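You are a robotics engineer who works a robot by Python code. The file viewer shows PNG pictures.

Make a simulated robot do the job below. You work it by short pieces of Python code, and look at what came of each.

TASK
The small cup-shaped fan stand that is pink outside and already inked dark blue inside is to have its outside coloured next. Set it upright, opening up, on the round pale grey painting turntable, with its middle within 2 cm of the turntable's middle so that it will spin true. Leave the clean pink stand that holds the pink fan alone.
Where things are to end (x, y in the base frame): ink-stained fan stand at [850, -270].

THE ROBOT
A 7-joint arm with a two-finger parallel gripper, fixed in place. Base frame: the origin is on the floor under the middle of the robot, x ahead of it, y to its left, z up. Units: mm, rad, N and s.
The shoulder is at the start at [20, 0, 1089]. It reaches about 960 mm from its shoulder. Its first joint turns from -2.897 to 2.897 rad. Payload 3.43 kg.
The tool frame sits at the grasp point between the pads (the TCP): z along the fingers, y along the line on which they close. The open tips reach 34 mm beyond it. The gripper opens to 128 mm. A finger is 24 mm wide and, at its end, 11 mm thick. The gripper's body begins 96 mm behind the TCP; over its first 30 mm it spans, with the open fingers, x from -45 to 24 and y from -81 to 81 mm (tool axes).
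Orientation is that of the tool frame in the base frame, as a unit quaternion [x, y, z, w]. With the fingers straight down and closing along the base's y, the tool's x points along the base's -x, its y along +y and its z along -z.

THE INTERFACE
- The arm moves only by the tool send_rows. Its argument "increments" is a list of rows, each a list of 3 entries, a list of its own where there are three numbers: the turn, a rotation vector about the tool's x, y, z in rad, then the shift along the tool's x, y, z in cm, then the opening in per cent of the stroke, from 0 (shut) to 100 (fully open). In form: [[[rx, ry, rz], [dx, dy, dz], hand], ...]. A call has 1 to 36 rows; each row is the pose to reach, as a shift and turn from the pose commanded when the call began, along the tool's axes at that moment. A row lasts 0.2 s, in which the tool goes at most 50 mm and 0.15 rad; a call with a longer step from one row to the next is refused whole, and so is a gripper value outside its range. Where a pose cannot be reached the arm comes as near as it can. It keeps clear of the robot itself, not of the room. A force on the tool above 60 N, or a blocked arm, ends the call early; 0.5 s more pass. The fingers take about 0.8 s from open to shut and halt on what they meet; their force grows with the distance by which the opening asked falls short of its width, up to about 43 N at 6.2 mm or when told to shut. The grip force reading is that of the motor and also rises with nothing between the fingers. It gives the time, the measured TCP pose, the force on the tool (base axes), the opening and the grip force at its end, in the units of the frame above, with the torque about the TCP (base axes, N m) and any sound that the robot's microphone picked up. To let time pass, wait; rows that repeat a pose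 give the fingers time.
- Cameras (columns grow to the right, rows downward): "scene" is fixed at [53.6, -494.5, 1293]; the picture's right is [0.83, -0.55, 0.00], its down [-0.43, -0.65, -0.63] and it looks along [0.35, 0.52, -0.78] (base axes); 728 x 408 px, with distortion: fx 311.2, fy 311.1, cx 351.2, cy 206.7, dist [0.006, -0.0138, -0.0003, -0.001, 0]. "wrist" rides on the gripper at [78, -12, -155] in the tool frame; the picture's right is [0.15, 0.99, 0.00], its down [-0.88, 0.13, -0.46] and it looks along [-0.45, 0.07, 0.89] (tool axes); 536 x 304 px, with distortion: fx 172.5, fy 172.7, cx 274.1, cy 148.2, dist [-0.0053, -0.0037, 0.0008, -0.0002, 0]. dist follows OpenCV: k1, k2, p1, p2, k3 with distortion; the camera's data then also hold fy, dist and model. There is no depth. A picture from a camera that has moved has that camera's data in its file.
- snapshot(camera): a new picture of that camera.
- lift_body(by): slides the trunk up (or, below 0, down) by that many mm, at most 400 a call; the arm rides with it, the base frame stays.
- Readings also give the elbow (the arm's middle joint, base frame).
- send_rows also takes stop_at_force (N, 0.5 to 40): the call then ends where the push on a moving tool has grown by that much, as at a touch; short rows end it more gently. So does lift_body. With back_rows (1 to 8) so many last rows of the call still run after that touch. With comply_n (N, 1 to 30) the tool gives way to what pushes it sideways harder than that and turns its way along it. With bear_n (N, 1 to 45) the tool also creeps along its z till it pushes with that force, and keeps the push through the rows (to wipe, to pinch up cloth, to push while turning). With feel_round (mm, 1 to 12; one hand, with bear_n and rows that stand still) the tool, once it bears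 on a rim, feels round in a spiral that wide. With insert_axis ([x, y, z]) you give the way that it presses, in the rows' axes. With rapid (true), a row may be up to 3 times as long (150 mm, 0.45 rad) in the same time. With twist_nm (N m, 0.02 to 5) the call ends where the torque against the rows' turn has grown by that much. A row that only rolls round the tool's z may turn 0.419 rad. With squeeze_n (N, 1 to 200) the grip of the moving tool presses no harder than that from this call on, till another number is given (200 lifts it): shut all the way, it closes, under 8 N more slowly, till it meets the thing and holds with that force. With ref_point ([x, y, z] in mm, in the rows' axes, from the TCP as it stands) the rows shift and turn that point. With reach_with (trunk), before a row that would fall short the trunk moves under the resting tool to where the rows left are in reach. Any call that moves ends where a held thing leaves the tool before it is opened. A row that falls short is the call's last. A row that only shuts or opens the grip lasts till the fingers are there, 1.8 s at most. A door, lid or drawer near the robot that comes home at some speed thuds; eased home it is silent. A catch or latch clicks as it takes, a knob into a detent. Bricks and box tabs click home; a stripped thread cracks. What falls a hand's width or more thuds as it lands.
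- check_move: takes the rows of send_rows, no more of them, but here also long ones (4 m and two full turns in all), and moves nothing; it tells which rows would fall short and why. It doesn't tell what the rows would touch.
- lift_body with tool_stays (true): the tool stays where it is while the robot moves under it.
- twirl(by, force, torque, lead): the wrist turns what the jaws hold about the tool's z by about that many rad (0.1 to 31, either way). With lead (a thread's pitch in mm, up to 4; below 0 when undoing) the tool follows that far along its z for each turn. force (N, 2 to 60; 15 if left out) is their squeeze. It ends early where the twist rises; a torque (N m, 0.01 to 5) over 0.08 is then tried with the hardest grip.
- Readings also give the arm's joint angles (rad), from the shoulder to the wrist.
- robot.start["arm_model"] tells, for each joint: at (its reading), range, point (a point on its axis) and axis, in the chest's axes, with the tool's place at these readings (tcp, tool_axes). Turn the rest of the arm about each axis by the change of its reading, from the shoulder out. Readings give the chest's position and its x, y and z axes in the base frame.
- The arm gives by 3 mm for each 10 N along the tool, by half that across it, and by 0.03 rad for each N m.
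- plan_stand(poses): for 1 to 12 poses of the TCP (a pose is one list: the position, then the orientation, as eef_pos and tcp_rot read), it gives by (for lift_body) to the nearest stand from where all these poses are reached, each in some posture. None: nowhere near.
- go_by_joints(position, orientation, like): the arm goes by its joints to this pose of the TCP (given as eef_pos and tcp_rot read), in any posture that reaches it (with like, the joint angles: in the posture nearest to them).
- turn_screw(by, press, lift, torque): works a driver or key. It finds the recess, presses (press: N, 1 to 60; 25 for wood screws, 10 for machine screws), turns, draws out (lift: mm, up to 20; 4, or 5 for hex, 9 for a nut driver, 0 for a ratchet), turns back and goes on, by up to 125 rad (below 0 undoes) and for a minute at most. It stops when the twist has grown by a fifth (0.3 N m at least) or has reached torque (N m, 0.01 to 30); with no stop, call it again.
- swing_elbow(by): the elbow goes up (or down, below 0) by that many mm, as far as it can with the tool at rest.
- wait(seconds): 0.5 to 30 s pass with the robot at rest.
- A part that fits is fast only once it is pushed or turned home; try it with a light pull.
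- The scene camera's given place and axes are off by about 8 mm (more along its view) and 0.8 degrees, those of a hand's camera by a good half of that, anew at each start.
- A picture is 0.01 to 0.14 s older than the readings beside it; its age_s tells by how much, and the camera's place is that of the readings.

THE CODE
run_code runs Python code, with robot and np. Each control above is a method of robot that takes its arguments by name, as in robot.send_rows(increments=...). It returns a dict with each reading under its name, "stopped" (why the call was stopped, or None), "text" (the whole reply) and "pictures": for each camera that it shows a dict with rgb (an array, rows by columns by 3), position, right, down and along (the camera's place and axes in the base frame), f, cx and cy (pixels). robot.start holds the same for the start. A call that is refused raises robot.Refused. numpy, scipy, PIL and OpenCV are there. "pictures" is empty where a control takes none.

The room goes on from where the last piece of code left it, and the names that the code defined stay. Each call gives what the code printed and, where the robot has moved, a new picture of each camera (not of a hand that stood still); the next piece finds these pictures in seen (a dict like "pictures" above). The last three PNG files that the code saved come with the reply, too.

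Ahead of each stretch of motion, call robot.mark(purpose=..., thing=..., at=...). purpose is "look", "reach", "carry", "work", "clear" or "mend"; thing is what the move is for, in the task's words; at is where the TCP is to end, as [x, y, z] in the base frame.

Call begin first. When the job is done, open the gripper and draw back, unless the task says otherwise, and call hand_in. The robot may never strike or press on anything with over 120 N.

Request:
begin()

```text
The code runs in /workdir/runs/start0.
t: 0.0
eef_pos: [217.5, -335.6, 958.3]
tcp_rot: [0.0, 1.0, 0.001, 0.0]
ft_force: [0.4, -0.2, -0.5]
moment: [-0.02, -0.01, -0.01]
opening: 128.3
finger_force: 0.1
joint angles: [0.911, 0.23, -0.141, 2.128, 0.045, 0.787, -1.08]
elbow: [86.4, -96.0, 1431.7]
trunk travel left (down, up): [-153.0, 171.0]
chest position: [0.0, 0.5, 1089.8]
chest axes: [[1.0, 0.0, 0.0], [0.0, 1.0, 0.0], [0.0, 0.0, 1.0]]
at 0 s; pictures: scene, wrist
```

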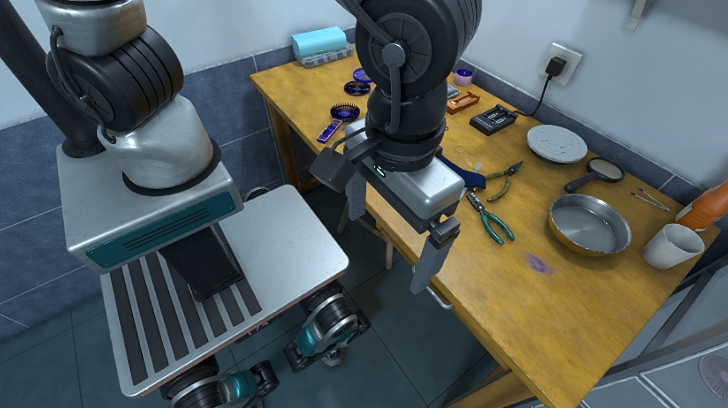

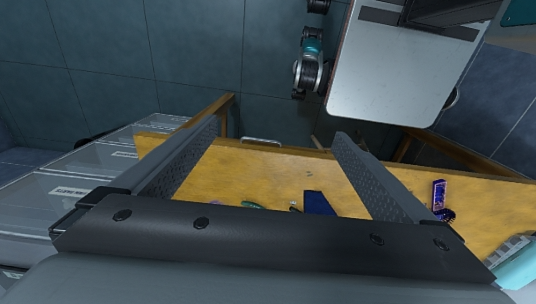

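```python
from PIL import Image
import cv2
st=robot.start
print(st.keys())
for k,v in st.items():
    if k not in('pictures','text'): print(k,v)
for c,p in st['pictures'].items():
    print(c,{k:v for k,v in p.items() if k!='rgb'})
im=st['pictures']['scene']['rgb']
Image.fromarray(im).resize((728*2,408*2),Image.LANCZOS).save('a.png')
Image.fromarray(im[20:200,280:620]).resize((340*4,180*4),Image.LANCZOS).save('b.png')
Image.fromarray(st['pictures']['wrist']['rgb']).resize((536*3,304*3),Image.LANCZOS).save('c.png')
```

```text
dict_keys(['stopped', 'text', 't', 'eef_pos', 'tcp_rot', 'ft_force', 'moment', 'opening', 'finger_force', 'joint angles', 'elbow', 'trunk travel left (down, up)', 'chest position', 'chest axes', 'pictures', 'arm_model'])
stopped None
t 0.0
eef_pos [217.5, -335.6, 958.3]
tcp_rot [0.0, 1.0, 0.001, 0.0]
ft_force [0.4, -0.2, -0.5]
moment [-0.02, -0.01, -0.01]
opening 128.3
finger_force 0.1
joint angles [0.911, 0.23, -0.141, 2.128, 0.045, 0.787, -1.08]
elbow [86.4, -96.0, 1431.7]
trunk travel left (down, up) [-153.0, 171.0]
chest position [0.0, 0.5, 1089.8]
chest axes [[1.0, 0.0, 0.0], [0.0, 1.0, 0.0], [0.0, 0.0, 1.0]]
arm_model {'at': [0.91124, 0.23038, -0.14102, 2.12756, 0.04538, 0.78645, -1.08071], 'range': [[-2.86234, 2.86234], [-1.46608, 2.05949], [-2.56563, 2.56563], [0.03491, 2.56563], [-2.86234, 2.86234], [-2.00713, 2.00713], [-3.00197, 3.00197]], 'point': [[20.0, 0.0, -150.0], [20.0, 0.0, 0.0], [35.1, -19.5, 105.1], [87.6, -95.5, 342.3], [138.4, -187.1, 288.7], [217.7, -335.7, 120.6], [217.7, -335.7, 50.6]], 'axis': [[0.0, 0.0, -1.0], [0.7903, 0.6128, 0.0], [0.1399, -0.1805, 0.9736], [0.8663, 0.4985, -0.0321], [0.3332, -0.6245, -0.7064], [0.8823, 0.4707, 0.0], [0.0, 0.0, -1.0]], 'slides': [False, False, False, False, False, False, False], 'tcp':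 [217.7, -335.7, -130.4], 'tool_axes': [[-1.0, 0.0, 0.0], [0.0, 1.0, 0.0], [0.0, 0.0, -1.0]]}
scene {'position': array([  53.6, -494.5, 1293. ]), 'right': array([ 0.8341, -0.5516,  0.    ]), 'down': array([-0.4291, -0.6489, -0.6284]), 'along': array([ 0.3466,  0.5241, -0.7779]), 'f': 311.2, 'cx': 351.2, 'cy': 206.7, 'fy': 311.1, 'dist': array([ 0.006 , -0.0138, -0.0003, -0.001 ,  0.    ]), 'model': 'radial', 'age_s': 0.025}
wrist {'position': array([ 139.3, -346.9, 1115. ]), 'right': array([-0.146 ,  0.9893, -0.0014]), 'down': array([0.8805, 0.1306, 0.4557]), 'along': array([ 0.4509,  0.0653, -0.8902]), 'f': 172.5, 'cx': 274.1, 'cy': 148.2, 'fy': 172.7, 'dist': array([-0.0053, -0.0037,  0.0008, -0.0002,  0.    ]), 'model': 'radial', 'age_s': 0.028}
at 0 s; pictures: a.png, b.png, c.png
```

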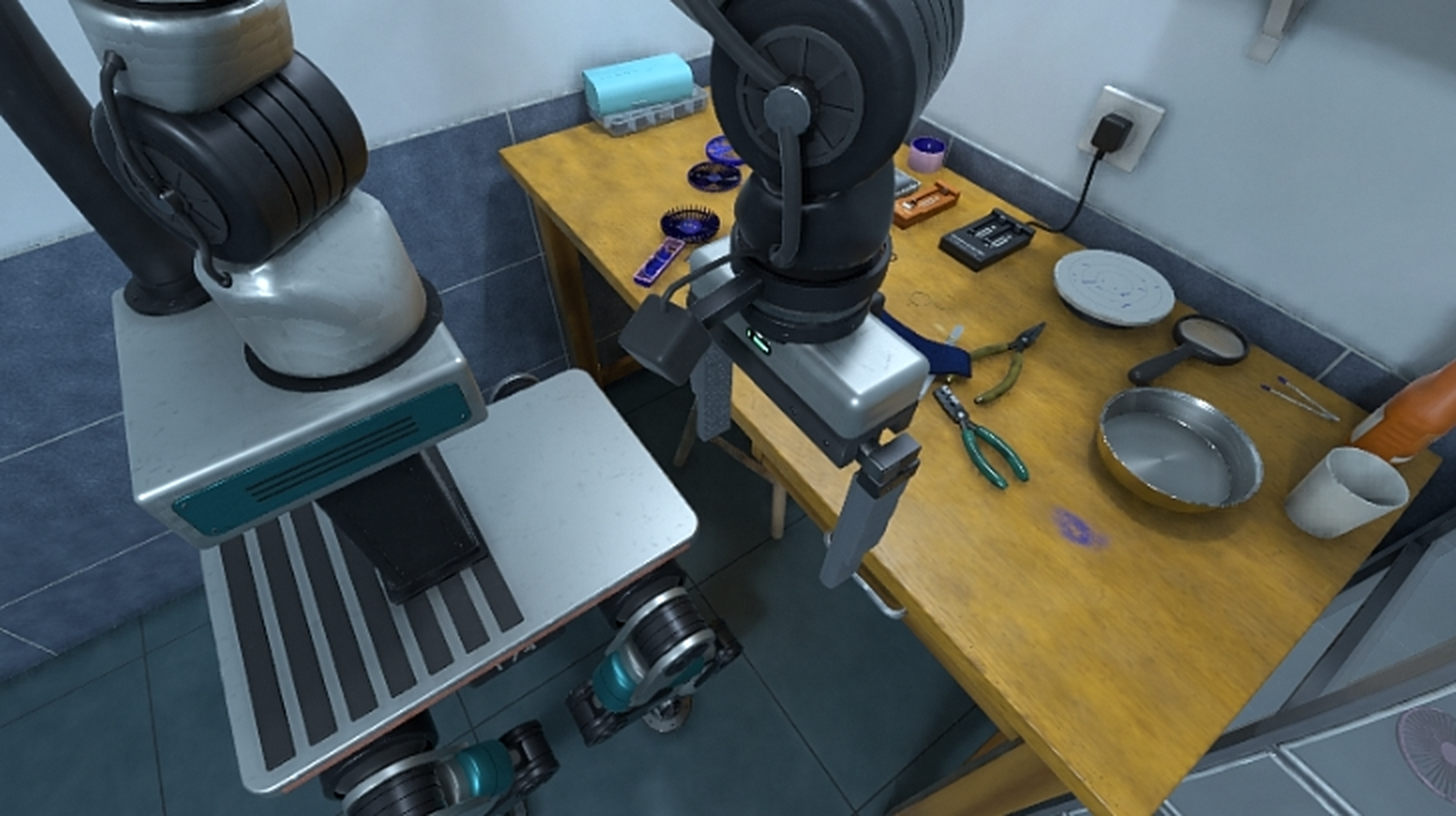

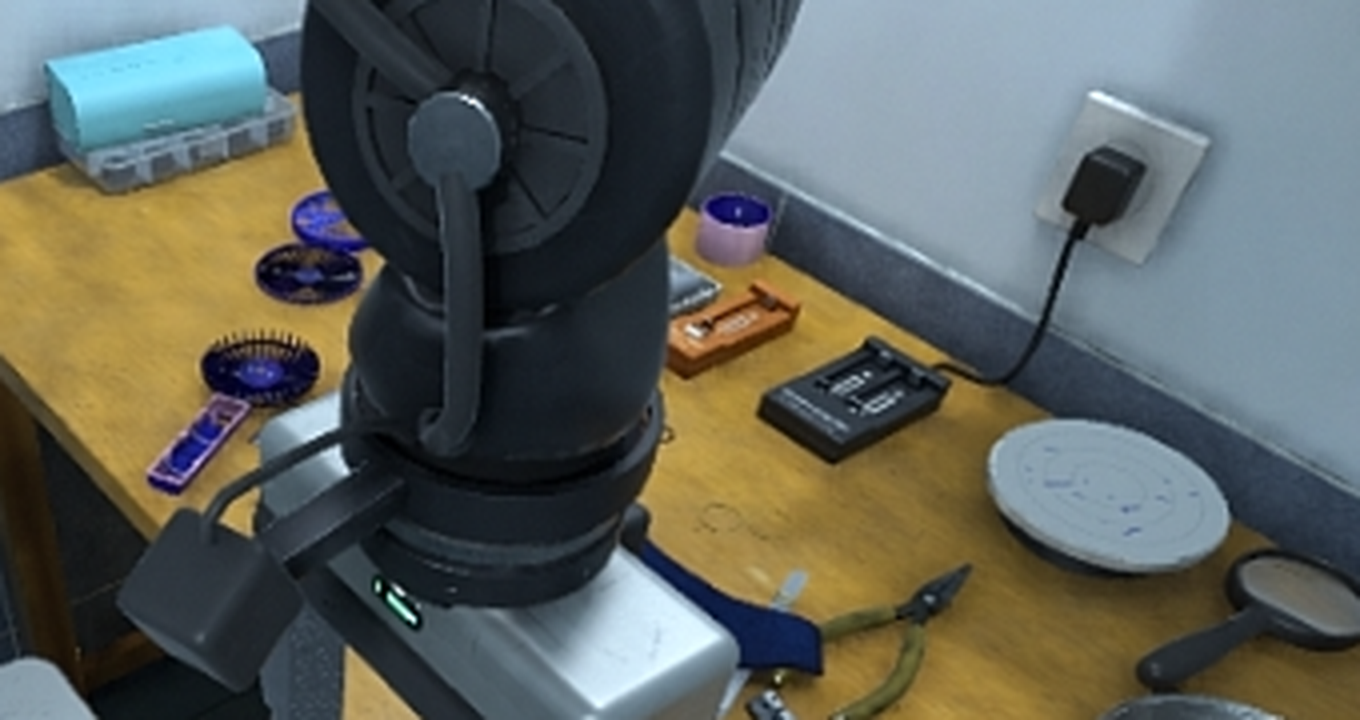

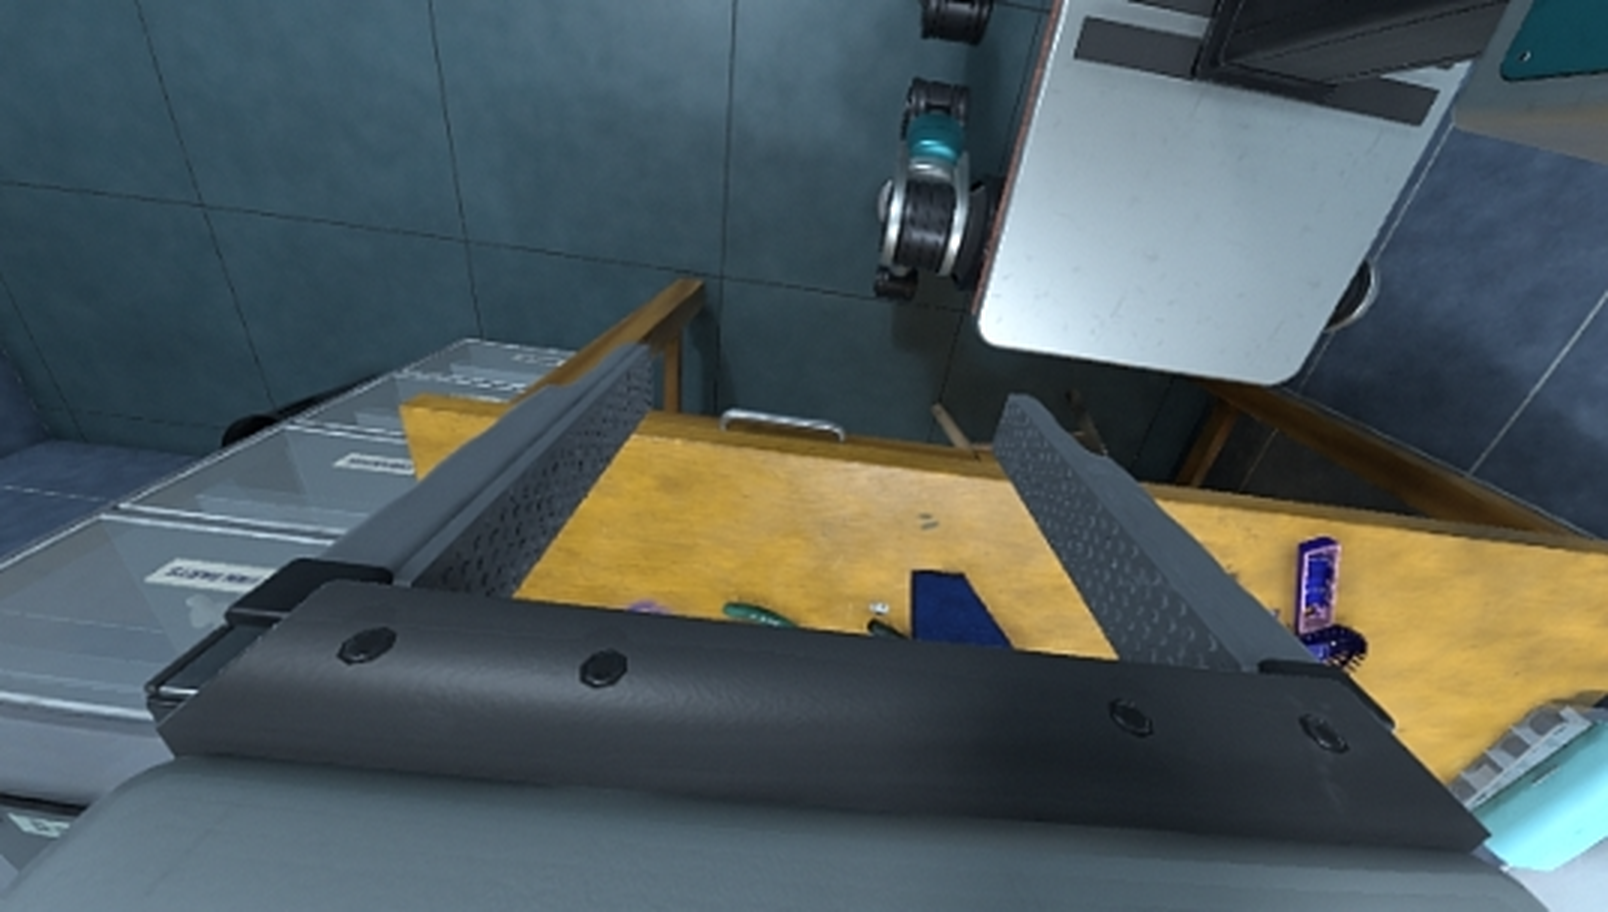

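```python
from scipy.spatial.transform import Rotation as Rot
def ray(p,u,v):
    K=np.array([[p['f'],0,p['cx']],[0,p.get('fy',p['f']),p['cy']],[0,0,1.]])
    xy=cv2.undistortPoints(np.array([[[u,v]]],float),K,np.array(p['dist'],float))[0,0]
    d=np.array(p['right'])*xy[0]+np.array(p['down'])*xy[1]+np.array(p['along'])
    return np.array(p['position'],float),d/np.linalg.norm(d)
def atz(p,u,v,z):
    o,d=ray(p,u,v); return o+d*(z-o[2])/d[2]
def proj(p,P):
    P=np.atleast_2d(np.array(P,float))-p['position']
    Rm=np.array([p['right'],p['down'],p['along']])
    K=np.array([[p['f'],0,p['cx']],[0,p.get('fy',p['f']),p['cy']],[0,0,1.]])
    return cv2.projectPoints(P@Rm.T,np.zeros(3),np.zeros(3),K,np.array(p['dist'],float))[0][:,0]
def tri(*rays):
    A=np.zeros((3,3));b=np.zeros(3)
    for o,d in rays:
        M=np.eye(3)-np.outer(d,d);A+=M;b+=M@o
    P=np.linalg.solve(A,b)
    return P,[np.linalg.norm(np.cross(P-o,d)) for o,d in rays]
S0=st['pictures']['scene'];W0=st['pictures']['wrist']
print('handle near end',tri(ray(S0,322,141),ray(W0,1320/3,541/3)))
print('green plier tip',tri(ray(S0,1003/2,485/2),ray(W0,727/3,608/3)))
for z in (650,680,700,720,740,760,780):
    print(z,'turntable',atz(S0,557,143.5,z).round(),'cup bottom',atz(S0,463,82,z).round(),'corner',atz(S0,250,76,z).round(),'edge',atz(S0,545,400,z).round(),'W edge',atz(W0,1200/3,503/3,z).round(),atz(W0,402/3,406/3,z).round())
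Image.fromarray(im[50:110,430:510]).resize((80*12,60*12),Image.BICUBIC).save('b.png')
Image.fromarray(im[110:180,510:610]).resize((100*10,70*10),Image.BICUBIC).save('a.png')
```

```text
handle near end (array([283.8897312 , -32.1776966 , 873.87211118]), [np.float64(2.5725698387964324), np.float64(2.5725698387964453)])
green plier tip (array([ 483.44704418, -382.05109581,  773.20376479]), [np.float64(1.4268421979620798), np.float64(1.426842197961962)])
650 turntable [1029. -207.  650.] cup bottom [1054.  221.  650.] corner [374. 725. 650.] edge [ 384. -619.  650.] W edge [385.  99. 650.] [ 393. -726.  650.]
680 turntable [ 984. -221.  680.] cup bottom [1007.  188.  680.] corner [359. 668. 680.] edge [ 368. -613.  680.] W edge [369.  70. 680.] [ 377. -701.  680.]
700 turntable [ 954. -230.  700.] cup bottom [976. 166. 700.] corner [349. 630. 700.] edge [ 358. -610.  700.] W edge [358.  51. 700.] [ 366. -685.  700.]
720 turntable [ 923. -239.  720.] cup bottom [945. 144. 720.] corner [339. 592. 720.] edge [ 348. -606.  720.] W edge [348.  32. 720.] [ 355. -669.  720.]
740 turntable [ 893. -247.  740.] cup bottom [914. 121. 740.] corner [329. 554. 740.] edge [ 338. -602.  740.] W edge [337.  13. 740.] [ 344. -652.  740.]
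760 turntable [ 863. -256.  760.] cup bottom [883.  99. 760.] corner [319. 516. 760.] edge [ 327. -598.  760.] W edge [327.  -7. 760.] [ 333. -636.  760.]
780 turntable [ 832. -265.  780.] cup bottom [852.  77. 780.] corner [309. 478. 780.] edge [ 317. -594.  780.] W edge [316. -26. 780.] [ 322. -620.  780.]
at 0 s; pictures: b.png, a.png
```

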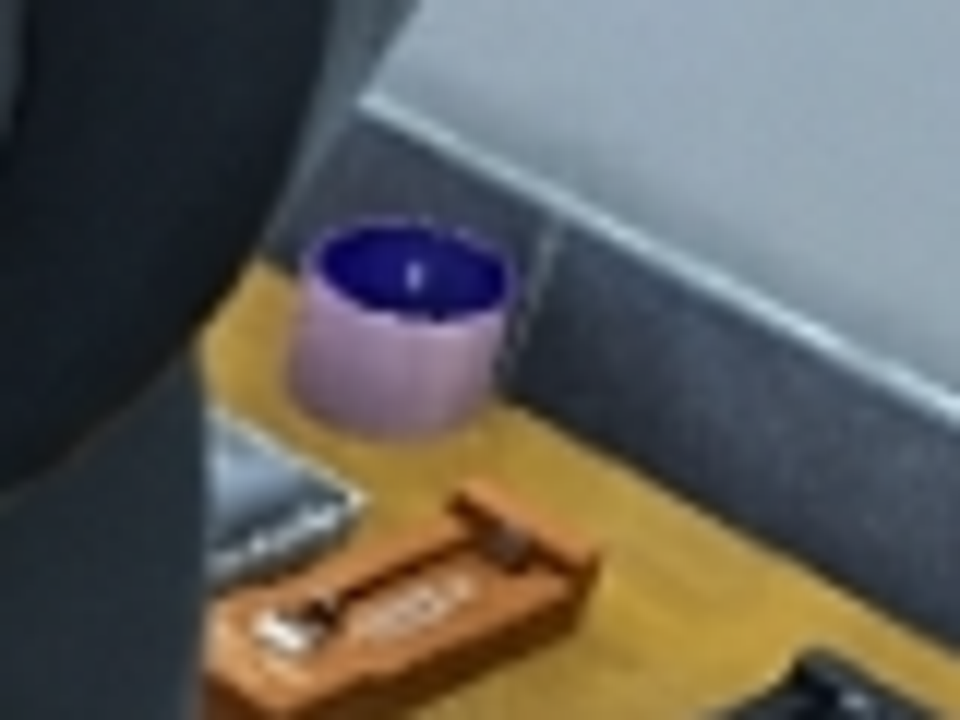

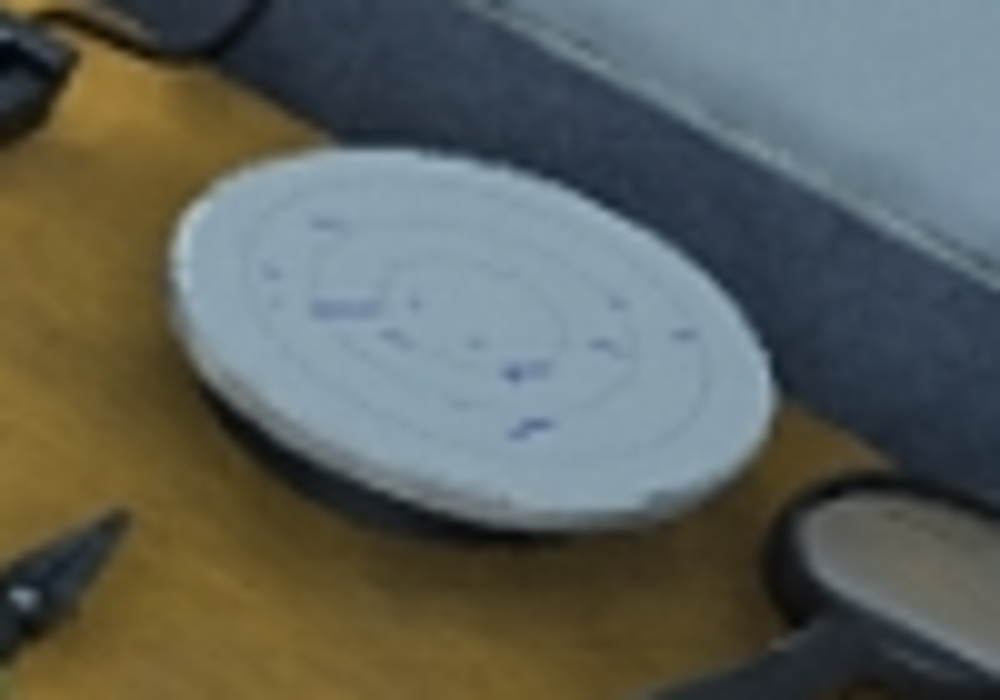

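```python
am=st['arm_model']
def fk(q,chest=(0,0.5,1089.8)):
    Rm=np.eye(3);t=np.zeros(3);pts=[]
    for i in range(7):
        a=np.array(am['axis'][i]);p=np.array(am['point'][i])
        pts.append(Rm@p+t+chest)
        Ri=Rot.from_rotvec(a/np.linalg.norm(a)*(q[i]-am['at'][i])).as_matrix()
        t=Rm@(p-Ri@p)+t;Rm=Rm@Ri
    return Rm@np.array(am['tcp'])+t+chest,Rm@np.array(am['tool_axes']).T,np.array(pts)
print([np.round(x,2) for x in fk(np.zeros(7))])
def ori(tilt,yaw,up=True):
    a=np.radians(tilt)
    z=np.array([np.sin(a),0,-np.cos(a)]);x=np.array([np.cos(a),0,np.sin(a)])*(1 if up else -1)
    return Rot.from_euler('z',yaw,degrees=True)*Rot.from_matrix(np.array([x,np.cross(z,x),z]).T)
for tilt in (35,40,45,50,55,60,65,70):
    for up in (True,):
        try:
            r=robot.plan_stand(poses=[[900,110,775]+list(ori(tilt,7,up).as_quat()),[850,-270,810]+list(ori(tilt,-18,up).as_quat())])
            print(tilt,up,r['text'])
        except Exception as e: print(tilt,e)
# wall etc.
for z in (740,750):
    print('back edge',atz(S0,430+260/12,50+255/12,z).round(),atz(S0,430+960/12,50+660/12,z).round(),atz(S0,510+89,110+46,z).round(),atz(S0,720,229,z).round())
def atx(p,u,v,x):
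    o,d=ray(p,u,v); return o+d*(x-o[0])/d[0]
print('bracket',atx(S0,630,28,970),'socket',atx(S0,562,62,970))
```

```text
[array([1.98900e+01, 5.30000e-01, 2.05071e+03]), array([[ 1.,  0., -0.],
       [-0.,  1., -0.],
       [ 0.,  0.,  1.]]), array([[2.00000e+01, 5.00000e-01, 9.39800e+02],
       [2.00000e+01, 5.00000e-01, 1.08980e+03],
       [2.00100e+01, 4.80000e-01, 1.19775e+03],
       [5.60000e+01, 4.60000e-01, 1.44975e+03],
       [1.99200e+01, 5.30000e-01, 1.56174e+03],
       [1.99100e+01, 5.40000e-01, 1.79971e+03],
       [1.99000e+01, 5.40000e-01, 1.86971e+03]])]
35 True by: None
40 True by: None
45 True by: None
50 True by: None
55 True by: None
60 True by: -100.0
65 True by: -100.0
70 True by: -100.0
back edge [934. 194. 740.] [936. -55. 740.] [ 941. -340.  740.] [ 945. -625.  740.]
back edge [918. 182. 750.] [920. -63. 750.] [ 925. -343.  750.] [ 929. -623.  750.]
bracket [ 970.         -223.76183255 1014.02692589] socket [ 970.         -123.15624021  894.32889895]
at 0 s; pictures: scene, wrist
```

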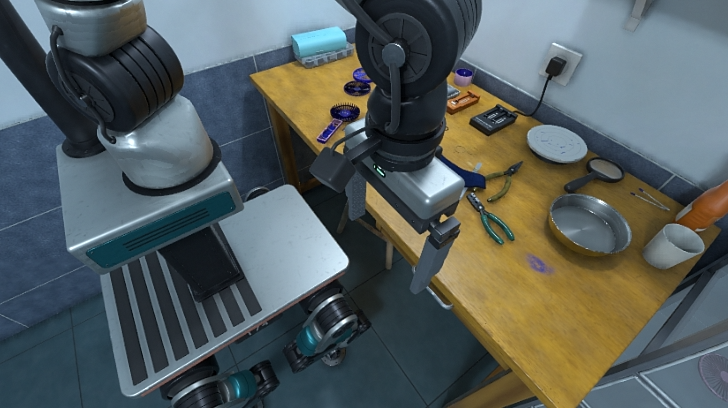

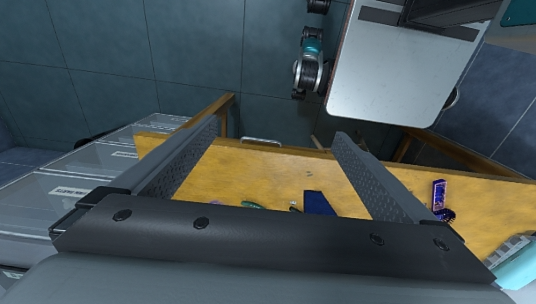

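```python
from scipy.optimize import least_squares
lo=np.array(am['range'])[:,0];hi=np.array(am['range'])[:,1]
def ik(P,Rr,q0,cz,w=0.3):
    Rm=Rr.as_matrix()
    def f(q):
        p,R_,_=fk(q,(0,0.5,cz))
        return np.r_[(p-P),300*Rot.from_matrix(R_@Rm.T).as_rotvec(),w*(q-q0)]
    s=least_squares(f,np.clip(q0,lo+.06,hi-.06),bounds=(lo+.05,hi-.05))
    return s.x,np.linalg.norm(s.fun[:6])
np.set_printoptions(precision=2,suppress=True,linewidth=160)
for sg in (-1,1):
  for tilt in (50,55):
    q0=np.array([0,1.2,0,0.7,sg*1.0,0.4,sg*2.1])
    for name,P,yaws,cz in (('view',[600,30,1060],(0,7,15),1090),('pre',[780,95,860],(0,7,15),950),('grasp',[880,108,782],(0,7,15),950),('place',[835,-265,815],(-28,-18,-8),950)):
        for yaw in yaws:
            q,e=ik(np.array(P),ori(tilt,yaw),q0,cz)
            print(sg,tilt,name,yaw,q,round(e,1),fk(q,(0,.5,cz))[2][3].round())
```

```text
-1 50 view 0 [ 0.41  0.24  0.54  2.12 -1.93  0.18 -1.23] 0.0 [ 133.  -29. 1433.]
-1 50 view 7 [-0.03  0.21 -0.01  2.12 -1.   -0.1  -2.21] 0.0 [ 130.    3. 1435.]
-1 50 view 15 [ 0.1   0.22  0.06  2.1  -1.46 -0.23 -1.89] 0.0 [ 134.   -9. 1433.]
-1 50 pre 0 [-0.13  0.74  0.05  1.45 -1.03  0.17 -2.03] 0.0 [ 286.   38. 1193.]
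-1 50 pre 7 [ 0.04  0.74  0.25  1.46 -1.04  0.15 -2.22] 0.0 [ 290.   -2. 1191.]
-1 50 pre 15 [ 0.28  0.81  0.56  1.44 -1.03  0.18 -2.5 ] 0.0 [ 296.  -59. 1176.]
-1 50 grasp 0 [-0.04  1.18  0.29  0.85 -0.94  0.36 -2.35] 0.0 [ 365.   26. 1056.]
-1 50 grasp 7 [ 0.06  1.19  0.46  0.87 -0.93  0.33 -2.57] 0.0 [ 367.   -4. 1053.]
-1 50 grasp 15 [ 0.17  1.25  0.68  0.85 -0.9   0.36 -2.89] 0.0 [ 369.  -38. 1037.]
-1 50 place -28 [ 0.35  1.09  0.2   0.91 -0.86  0.38 -2.3 ] 0.0 [ 337. -108. 1085.]
-1 50 place -18 [ 0.51  1.1   0.44  0.94 -0.87  0.34 -2.59] 0.0 [ 322. -149. 1083.]
-1 50 place -8 [ 0.66  1.19  0.75  0.91 -0.88  0.39 -2.95] 0.0 [ 306. -192. 1059.]
-1 55 view 0 [ 0.92  0.43  1.16  2.18 -2.15  0.46 -1.17] 0.0 [ 146. -110. 1411.]
-1 55 view 7 [-0.28  0.22 -0.29  2.18 -0.6  -0.25 -2.58] 0.0 [ 130.   21. 1434.]
-1 55 view 15 [ 0.05  0.22 -0.01  2.16 -1.   -0.32 -2.35] 0.0 [ 135.   -6. 1433.]
-1 55 pre 0 [ 0.09  0.76  0.38  1.52 -1.89  0.32 -1.35] 0.0 [ 293.  -10. 1187.]
-1 55 pre 7 [-0.26  0.73 -0.2   1.53 -0.86 -0.11 -2.18] 0.0 [ 280.   62. 1194.]
-1 55 pre 15 [ 0.02  0.73  0.14  1.51 -1.11 -0.1  -2.22] 0.0 [ 288.   -1. 1193.]
-1 55 grasp 0 [-0.15  1.14  0.04  0.96 -1.03  0.18 -2.06] 0.0 [ 358.   52. 1069.]
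-1 55 grasp 7 [-0.01  1.14  0.25  0.97 -1.06  0.14 -2.28] 0.0 [ 362.   13. 1068.]
-1 55 grasp 15 [ 0.18  1.21  0.6   0.95 -1.05  0.19 -2.67] 0.0 [ 366.  -40. 1049.]
-1 55 place -28 [ 0.25  1.06 -0.02  1.01 -0.95  0.21 -2.05] 0.0 [ 341.  -82. 1095.]
-1 55 place -18 [ 0.44  1.06  0.26  1.04 -1.    0.15 -2.33] 0.0 [ 323. -132. 1096.]
-1 55 place -8 [ 0.67  1.16  0.68  1.01 -0.98  0.22 -2.79] 0.0 [ 300. -195. 1070.]
1 50 view 0 [ 0.03  0.21  0.11  2.12  0.95 -0.1   2.23] 0.0 [ 129.    2. 1435.]
1 50 view 7 [-0.41  0.23 -0.43  2.12  1.91  0.18  1.21] 0.0 [ 130.   31. 1433.]
1 50 view 15 [-0.02  0.22 -0.08  2.1   1.68  0.26  1.26] 0.0 [ 134.    0. 1433.]
1 50 pre 0 [-0.5   0.8  -0.52  1.45  1.01  0.17  2.49] 0.0 [ 274.  118. 1179.]
1 50 pre 7 [-0.28  0.74 -0.24  1.46  1.    0.14  2.26] 0.0 [ 281.   67. 1191.]
1 50 pre 15 [-0.08  0.74 -0.    1.44  0.98  0.17  2.05] 0.0 [ 288.   22. 1192.]
1 50 grasp 0 [-0.41  1.24 -0.65  0.85  0.88  0.35  2.87] 0.0 [ 350.  119. 1040.]
1 50 grasp 7 [-0.3   1.19 -0.44  0.87  0.9   0.33  2.59] 0.0 [ 355.   89. 1053.]
1 50 grasp 15 [-0.19  1.17 -0.25  0.85  0.9   0.36  2.34] 0.0 [ 361.   56. 1057.]
1 50 place -28 [-0.04  1.19 -0.75  0.91  0.89  0.39  2.94] 0.0 [ 365.  -11. 1059.]
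1 50 place -18 [ 0.11  1.11 -0.48  0.94  0.94  0.35  2.55] 0.0 [ 353.  -52. 1080.]
1 50 place -8 [ 0.25  1.1  -0.26  0.91  0.96  0.41  2.26] 0.0 [ 343.  -92. 1084.]
1 55 view 0 [ 0.27  0.22  0.39  2.18  0.57 -0.25  2.58] 0.0 [ 132.  -17. 1434.]
1 55 view 7 [-0.85  0.33 -0.95  2.18  2.21  0.39  1.01] 0.0 [ 133.   85. 1423.]
1 55 view 15 [-0.27  0.24 -0.37  2.16  2.07  0.38  0.9 ] 0.0 [ 137.   19. 1432.]
1 55 pre 0 [-0.22  0.73 -0.08  1.52  1.1  -0.12  2.18] 0.0 [ 281.   56. 1194.]
1 55 pre 7 [ 0.02  0.73  0.2   1.53  0.89 -0.12  2.15] 0.0 [ 287.    4. 1194.]
1 55 pre 15 [-0.27  0.75 -0.29  1.51  1.87  0.29  1.31] 0.0 [ 283.   62. 1190.]
1 55 grasp 0 [-0.4   1.2  -0.56  0.96  1.03  0.18  2.64] 0.0 [ 346.  119. 1052.]
1 55 grasp 7 [-0.24  1.14 -0.25  0.97  1.03  0.14  2.3 ] 0.0 [ 354.   72. 1068.]
1 55 grasp 15 [-0.08  1.14 -0.    0.95  0.99  0.18  2.06] 0.0 [ 361.   29. 1068.]
1 55 place -28 [-0.05  1.16 -0.7   1.01  1.03  0.23  2.76] 0.0 [ 362.   -5. 1068.]
1 55 place -18 [ 0.18  1.06 -0.29  1.04  1.07  0.17  2.28] 0.0 [ 344.  -67. 1095.]
1 55 place -8 [ 0.35  1.06 -0.04  1.01  1.06  0.24  1.99] 0.0 [ 331. -115. 1095.]
at 0 s; pictures: none, as the robot has not moved
```

```python
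cur={'P':np.array(st['eef_pos'],float),'R':Rot.from_quat(st['tcp_rot'])}
def row(P,Rr,h):
    return [list(map(float,(cur['R'].inv()*Rr).as_rotvec())),list(map(float,cur['R'].inv().apply(np.array(P,float)-cur['P'])/10)),float(h)]
def ori2(tilt,yaw,roll):
    return ori(tilt,yaw,False)*Rot.from_euler('z',roll,degrees=True)
for sg in (-1,1):
    rows=[]
    Pv=np.array([600,30,1070.])
    for s in np.linspace(0,1,9)[1:]:
        rows.append(row(cur['P']+(Pv-cur['P'])*s,ori2(45*s,sg*8*s,sg*180*s),70))
    yw=7+sg*7
    rows+= [row([780,100,860+140],ori(52,yw),70),row([880,108,782+140],ori(52,yw),70),row([840,108,860+140],ori(52,yw),70),row([835,-265,860+140],ori(52,yw-25),70),row([835,-265,815+140],ori(52,yw-25),70)]
    r=robot.check_move(increments=rows);print(sg,r)
```

```text
-1 {'stopped': None, 'text': 'would fall short: row 12 (row 12: the arm is stretched; short by 290.0 mm and 4.573 rad; another posture of the arm reaches the last pose; with reach_with the robot looks for a place from which the rows are in reach)', 'would fall short': 'row 12 (row 12: the arm is stretched; short by 290.0 mm and 4.573 rad; another posture of the arm reaches the last pose; with reach_with the robot looks for a place from which the rows are in reach)', 'pictures': {}}
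1 {'stopped': None, 'text': 'would fall short: row 12 (row 12: the arm is stretched; short by 311.0 mm and 4.904 rad; another posture of the arm reaches the last pose; with reach_with the robot looks for a place from which the rows are in reach)', 'would fall short': 'row 12 (row 12: the arm is stretched; short by 311.0 mm and 4.904 rad; another posture of the arm reaches the last pose; with reach_with the robot looks for a place from which the rows are in reach)', 'pictures': {}}
at 0 s; pictures: scene, wrist
```

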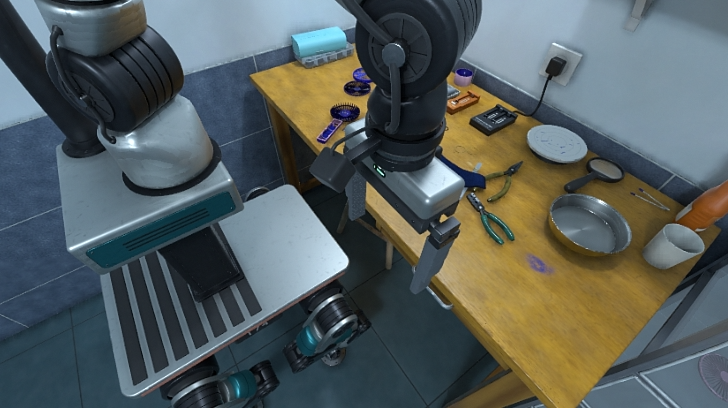

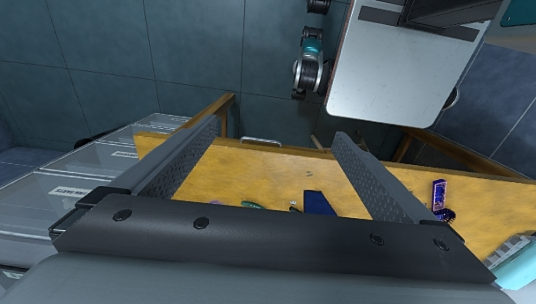

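```python
def unwrap(rows):
    prev=np.zeros(3)
    for r in rows:
        v=np.array(r[0]);n=np.linalg.norm(v)
        if n>1e-6:
            v2=v/n*(n-2*np.pi)
            if np.linalg.norm(v2-prev)<np.linalg.norm(v-prev): v=v2
        r[0]=list(map(float,v));prev=v
    return rows
for sg in (-1,1):
  for tl in (50,55):
    rows=[]
    Pv=np.array([600,30,1070.])
    for s in np.linspace(0,1,9)[1:]:
        rows.append(row(cur['P']+(Pv-cur['P'])*s,ori2(45*s,sg*8*s,sg*180*s),70))
    yw=7+sg*7
    rows+= [row([780,100,860+140],ori(tl,yw),70),row([880,108,782+140],ori(tl,yw),70),row([840,108,860+140],ori(tl,yw),70),row([835,-265,860+140],ori(tl,yw-25),70),row([835,-265,815+140],ori(tl,yw-25),70)]
    r=robot.check_move(increments=unwrap(rows));print(sg,tl,r['text'])
q0=np.array(am['at'])
for P,tl,yw in (([560,0,1070],40,-5),([600,30,1070],45,-5)):
    q,e=ik(np.array(P,float),ori(tl,yw),np.array([0,0.3,0,2,-1.0,0.4,-2.1]),1089.8);print(q,e)
    for s in np.linspace(0,1,6):
        p,R_,pts=fk(q0+(q-q0)*s);print(p.round(),R_[:,2],(p+R_@[78,-12,-155]).round())
```

```text
-1 50 every row is in reach
-1 55 every row is in reach
1 50 every row is in reach
1 55 every row is in reach
[ 0.22  0.12  0.28  2.1  -0.46  0.26 -2.61] 0.0020690863137941954
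[ 218. -335.  959.] [ 0.  0. -1.] [ 140. -347. 1114.]
[ 297. -317.  971.] [ 0.05 -0.13 -0.99] [ 231. -351. 1129.]
[ 380. -277.  989.] [ 0.17 -0.22 -0.96] [ 335. -318. 1152.]
[ 458. -210. 1012.] [ 0.33 -0.24 -0.91] [ 432. -241. 1181.]
[ 521. -116. 1039.] [ 0.5  -0.19 -0.85] [ 500. -125. 1211.]
[ 560.    0. 1070.] [ 0.64 -0.06 -0.77] [ 521.   15. 1239.]
[-0.01  0.2   0.11  2.03 -0.9   0.21 -2.12] 0.0002764846474520288
[ 218. -335.  959.] [ 0.  0. -1.] [ 140. -347. 1114.]
[ 296. -329.  970.] [ 0.02 -0.18 -0.98] [ 235. -353. 1131.]
[ 389. -295.  989.] [ 0.15 -0.31 -0.94] [ 346. -320. 1155.]
[ 482. -224. 1013.] [ 0.34 -0.35 -0.87] [ 451. -237. 1184.]
[ 559. -113. 1041.] [ 0.55 -0.26 -0.79] [ 524. -109. 1211.]
[ 600.   30. 1070.] [ 0.7  -0.06 -0.71] [ 547.   47. 1235.]
at 0 s; pictures: scene, wrist
```

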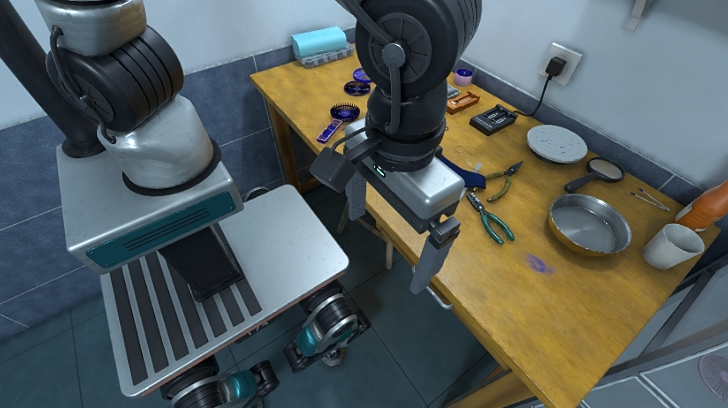

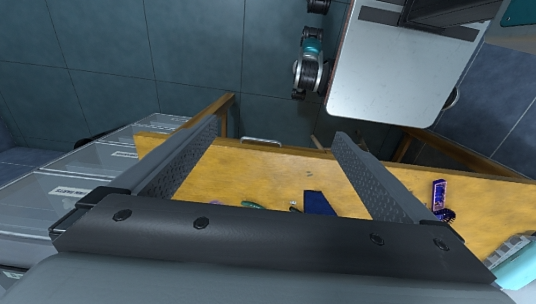

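```python
def rd(r):
    for k in ('stopped','t','eef_pos','tcp_rot','ft_force','moment','opening','finger_force','joint angles','elbow','trunk travel left (down, up)','chest position'):
        print(k,r.get(k))
    for l in r['text'].splitlines():
        if 'sound' in l.lower(): print(l)
Pv=np.array([580,10,1070.]);Rv=ori(45,-3)
q,e=ik(Pv,Rv,np.array([0,0.3,0,2,-1.0,0.4,-2.1]),1089.8);print(q,e)
robot.mark(purpose='reach',thing='ink-stained fan stand',at=[880,108,782])
r=robot.go_by_joints(position=list(Pv),orientation=list(Rv.as_quat()),like=list(q));rd(r)
```

```text
[ 0.15  0.15  0.21  2.11 -0.79  0.15 -2.3 ] 0.0015061720568242609
stopped None
t 2.9
eef_pos [579.4, 9.4, 1069.7]
tcp_rot [0.923, -0.025, 0.383, 0.012]
ft_force [0.4, -0.3, -0.4]
moment [0.0, -0.01, -0.01]
opening 128.3
finger_force 0.2
joint angles [0.15, 0.154, 0.216, 2.105, -0.82, 0.15, -2.267]
elbow [109.9, -5.8, 1442.2]
trunk travel left (down, up) [-153.0, 171.0]
chest position [0.0, 0.5, 1090.1]
at 3 s; pictures: scene, wrist
```

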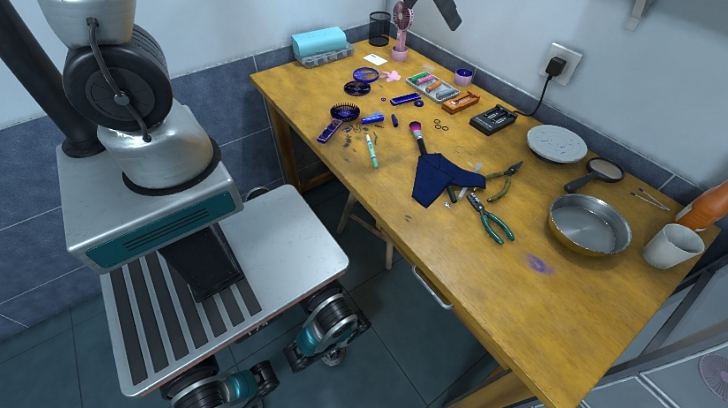

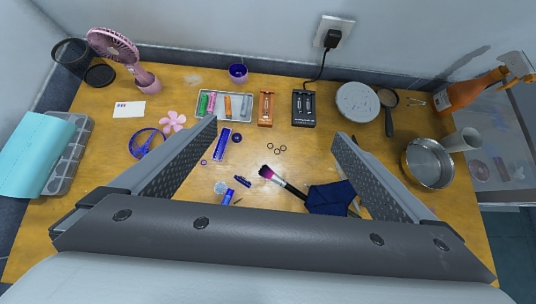

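```python
S1=seen['scene'];W1=seen['wrist']
def crop(p,x0,y0,x1,y1,k,name,pts=None):
    im=np.array(Image.fromarray(p['rgb'][y0:y1,x0:x1]).resize(((x1-x0)*k,(y1-y0)*k),Image.BICUBIC))
    if pts is not None:
        for u,v in pts: cv2.circle(im,(int((u-x0+.5)*k),int((v-y0+.5)*k)),1,(0,255,0),-1)
    Image.fromarray(im).save(name)
crop(W1,185,45,405,165,7,'a.png');crop(S1,395,50,595,175,8,'b.png')
print({k:v for k,v in W1.items() if k!='rgb'})
```

```text
{'position': array([ 526.5,   23.9, 1232.9]), 'right': array([ 0.05, -0.99,  0.1 ]), 'down': array([-0.95, -0.08, -0.3 ]), 'along': array([ 0.31, -0.09, -0.95]), 'f': 172.5, 'cx': 274.1, 'cy': 148.2, 'fy': 172.7, 'dist': array([-0.01, -0.  ,  0.  , -0.  ,  0.  ]), 'model': 'radial', 'age_s': 0.025}
at 3 s; pictures: a.png, b.png
```

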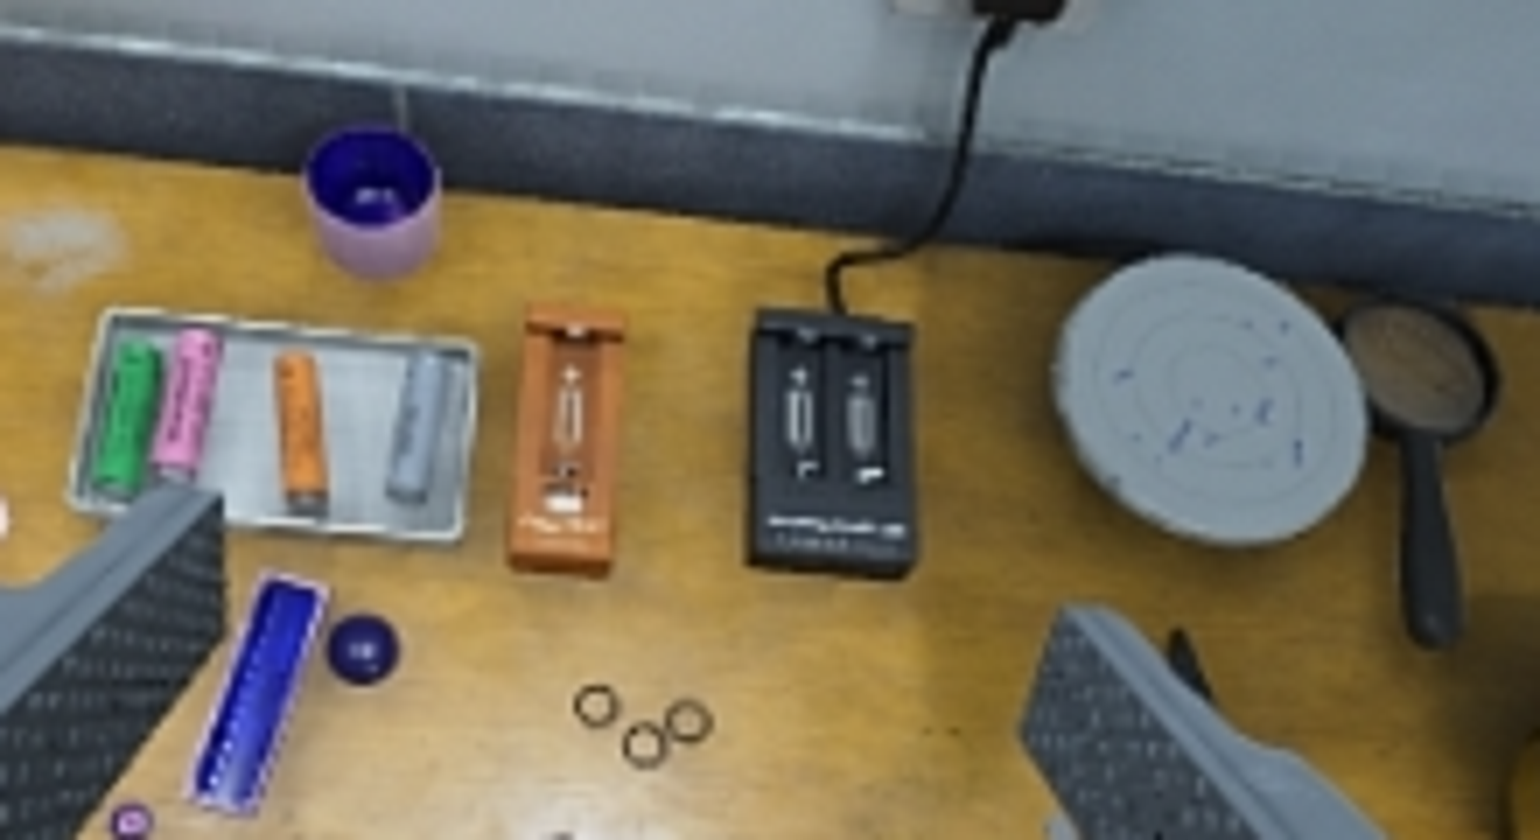

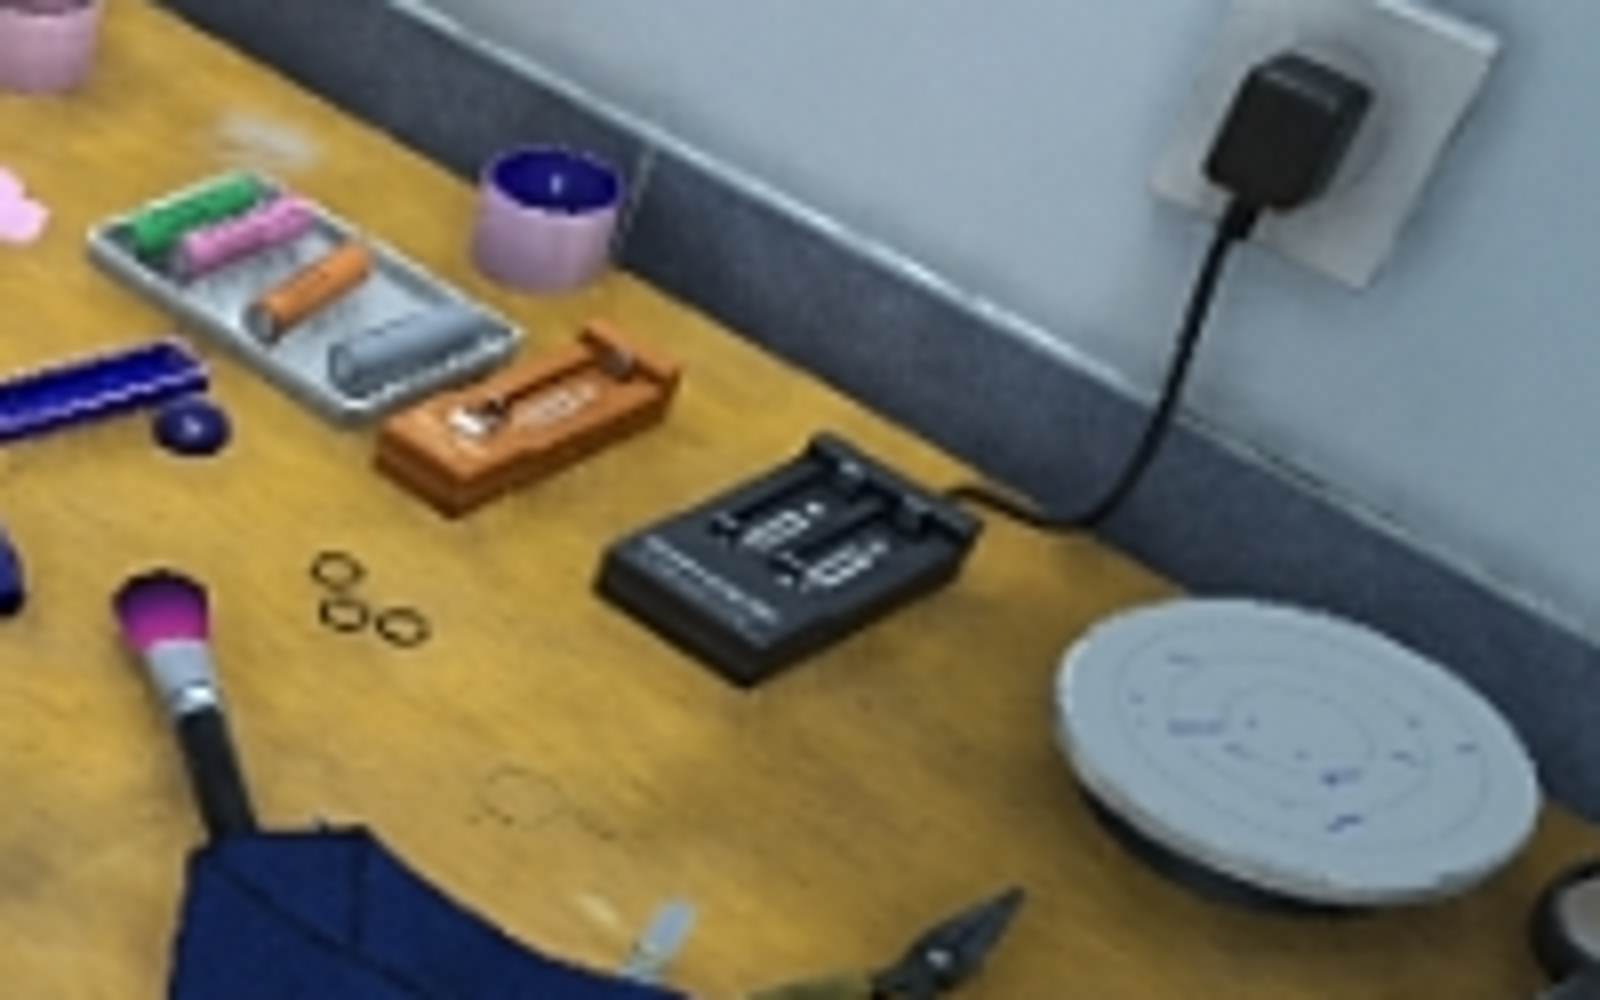

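```python
w=lambda x,y:(185+x/7-.5,45+y/7-.5)
s_=lambda x,y:(395+x/8-.5,50+y/8-.5)
M={'cuprim':(w(372,176),s_(555,180)),'ring1':(w(597,705),s_(337,570)),'ring2':(w(645,745),s_(345,614)),'ring3':(w(689,721),s_(402,627)),
'ink1':(w(1264,410),s_(1338,777)),'ink2':(w(1299,452),s_(1345,823)),'ink3':(w(1123,375),s_(1180,659)),'ink4':(w(1285,326),s_(1467,748)),'ttc':(w(1211,393),s_(1299,735)),
'plusO':(w(571,374),s_(588,393)),'plusB1':(w(799,374),s_(815,509)),'plusB2':(w(860,380),s_(880,548)),'dome':(w(363,648),s_(192,426)),'traycorner':(w(476,345),s_(522,333)),'traycorner2':(w(107,313),s_(252,172)),
'Ocorner':(w(608,577),s_(452,518)),'Bcorner':(w(908,580),s_(745,688)),'Otop':(w(627,315),s_(680,368)),'plugcable':(w(997,35),s_(1238,225))}
for k,(a,b) in M.items():
    P,e=tri(ray(W1,*a),ray(S1,*b));print(k,P.round(1),np.round(e[0],1))
```

```text
cuprim [907.9 114.7 784.2] 9.9
ring1 [684.3  -1.7 750.6] 7.2
ring2 [668.3 -22.7 751. ] 7.2
ring3 [679.3 -40.3 752.3] 7.8
ink1 [ 829.4 -285.7  792.6] 10.4
ink2 [ 810.3 -299.8  792.9] 9.9
ink3 [ 840.2 -221.9  791.7] 10.3
ink4 [ 873.8 -300.2  794.4] 10.3
ttc [ 839.4 -265.2  789.4] 8.7
plusO [834.   19.9 761.4] 8.7
plusB1 [841.3 -82.3 766.8] 9.8
plusB2 [ 841.8 -110.7  766.7] 9.5
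dome [702.2  97.8 749. ] 6.8
traycorner [843.5  63.3 761.7] 9.0
traycorner2 [849.8 227.5 751.9] 7.1
Ocorner [741.6  -2.7 752.2] 8.1
Bcorner [ 748.6 -133.5  759. ] 9.2
Otop [854.8  -2.2 777.4] 9.9
plugcable [ 928. -135.  876.] 10.0
at 3 s; pictures: none, as the robot has not moved
```

```python
r=robot.lift_body(by=-135);rd(r)
```

```text
stopped None
t 5.0
eef_pos [579.8, 9.8, 936.2]
tcp_rot [0.923, -0.025, 0.383, 0.012]
ft_force [0.4, 0.4, 0.0]
moment [-0.03, -0.02, -0.02]
opening 128.3
finger_force 0.0
joint angles [0.161, 0.152, 0.229, 2.103, -0.815, 0.154, -2.272]
elbow [108.9, -5.6, 1307.1]
trunk travel left (down, up) [-18.0, 306.0]
chest position [-0.2, 0.3, 954.9]
at 5 s; pictures: scene, wrist
```

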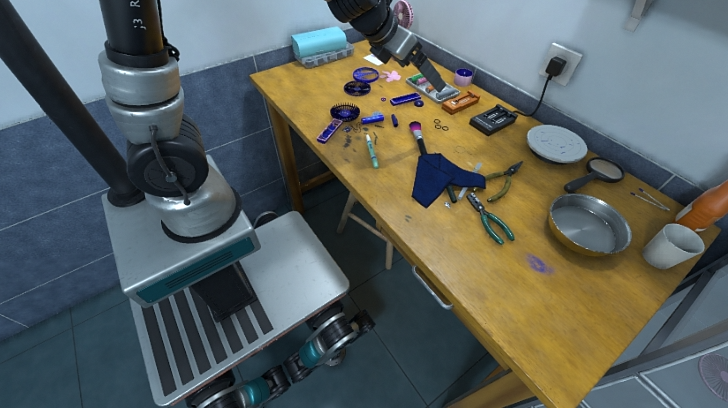

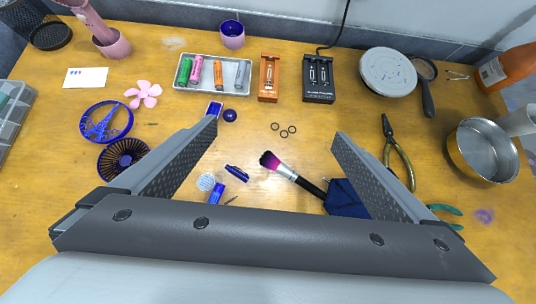

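```python
S2=seen['scene'];W2=seen['wrist'];r2=r
crop(W2,165,10,345,150,8,'a.png');crop(W2,345,35,445,115,12,'b.png');crop(S2,390,30,480,110,12,'c.png')
```

```text
at 5 s; pictures: a.png, b.png, c.png
```

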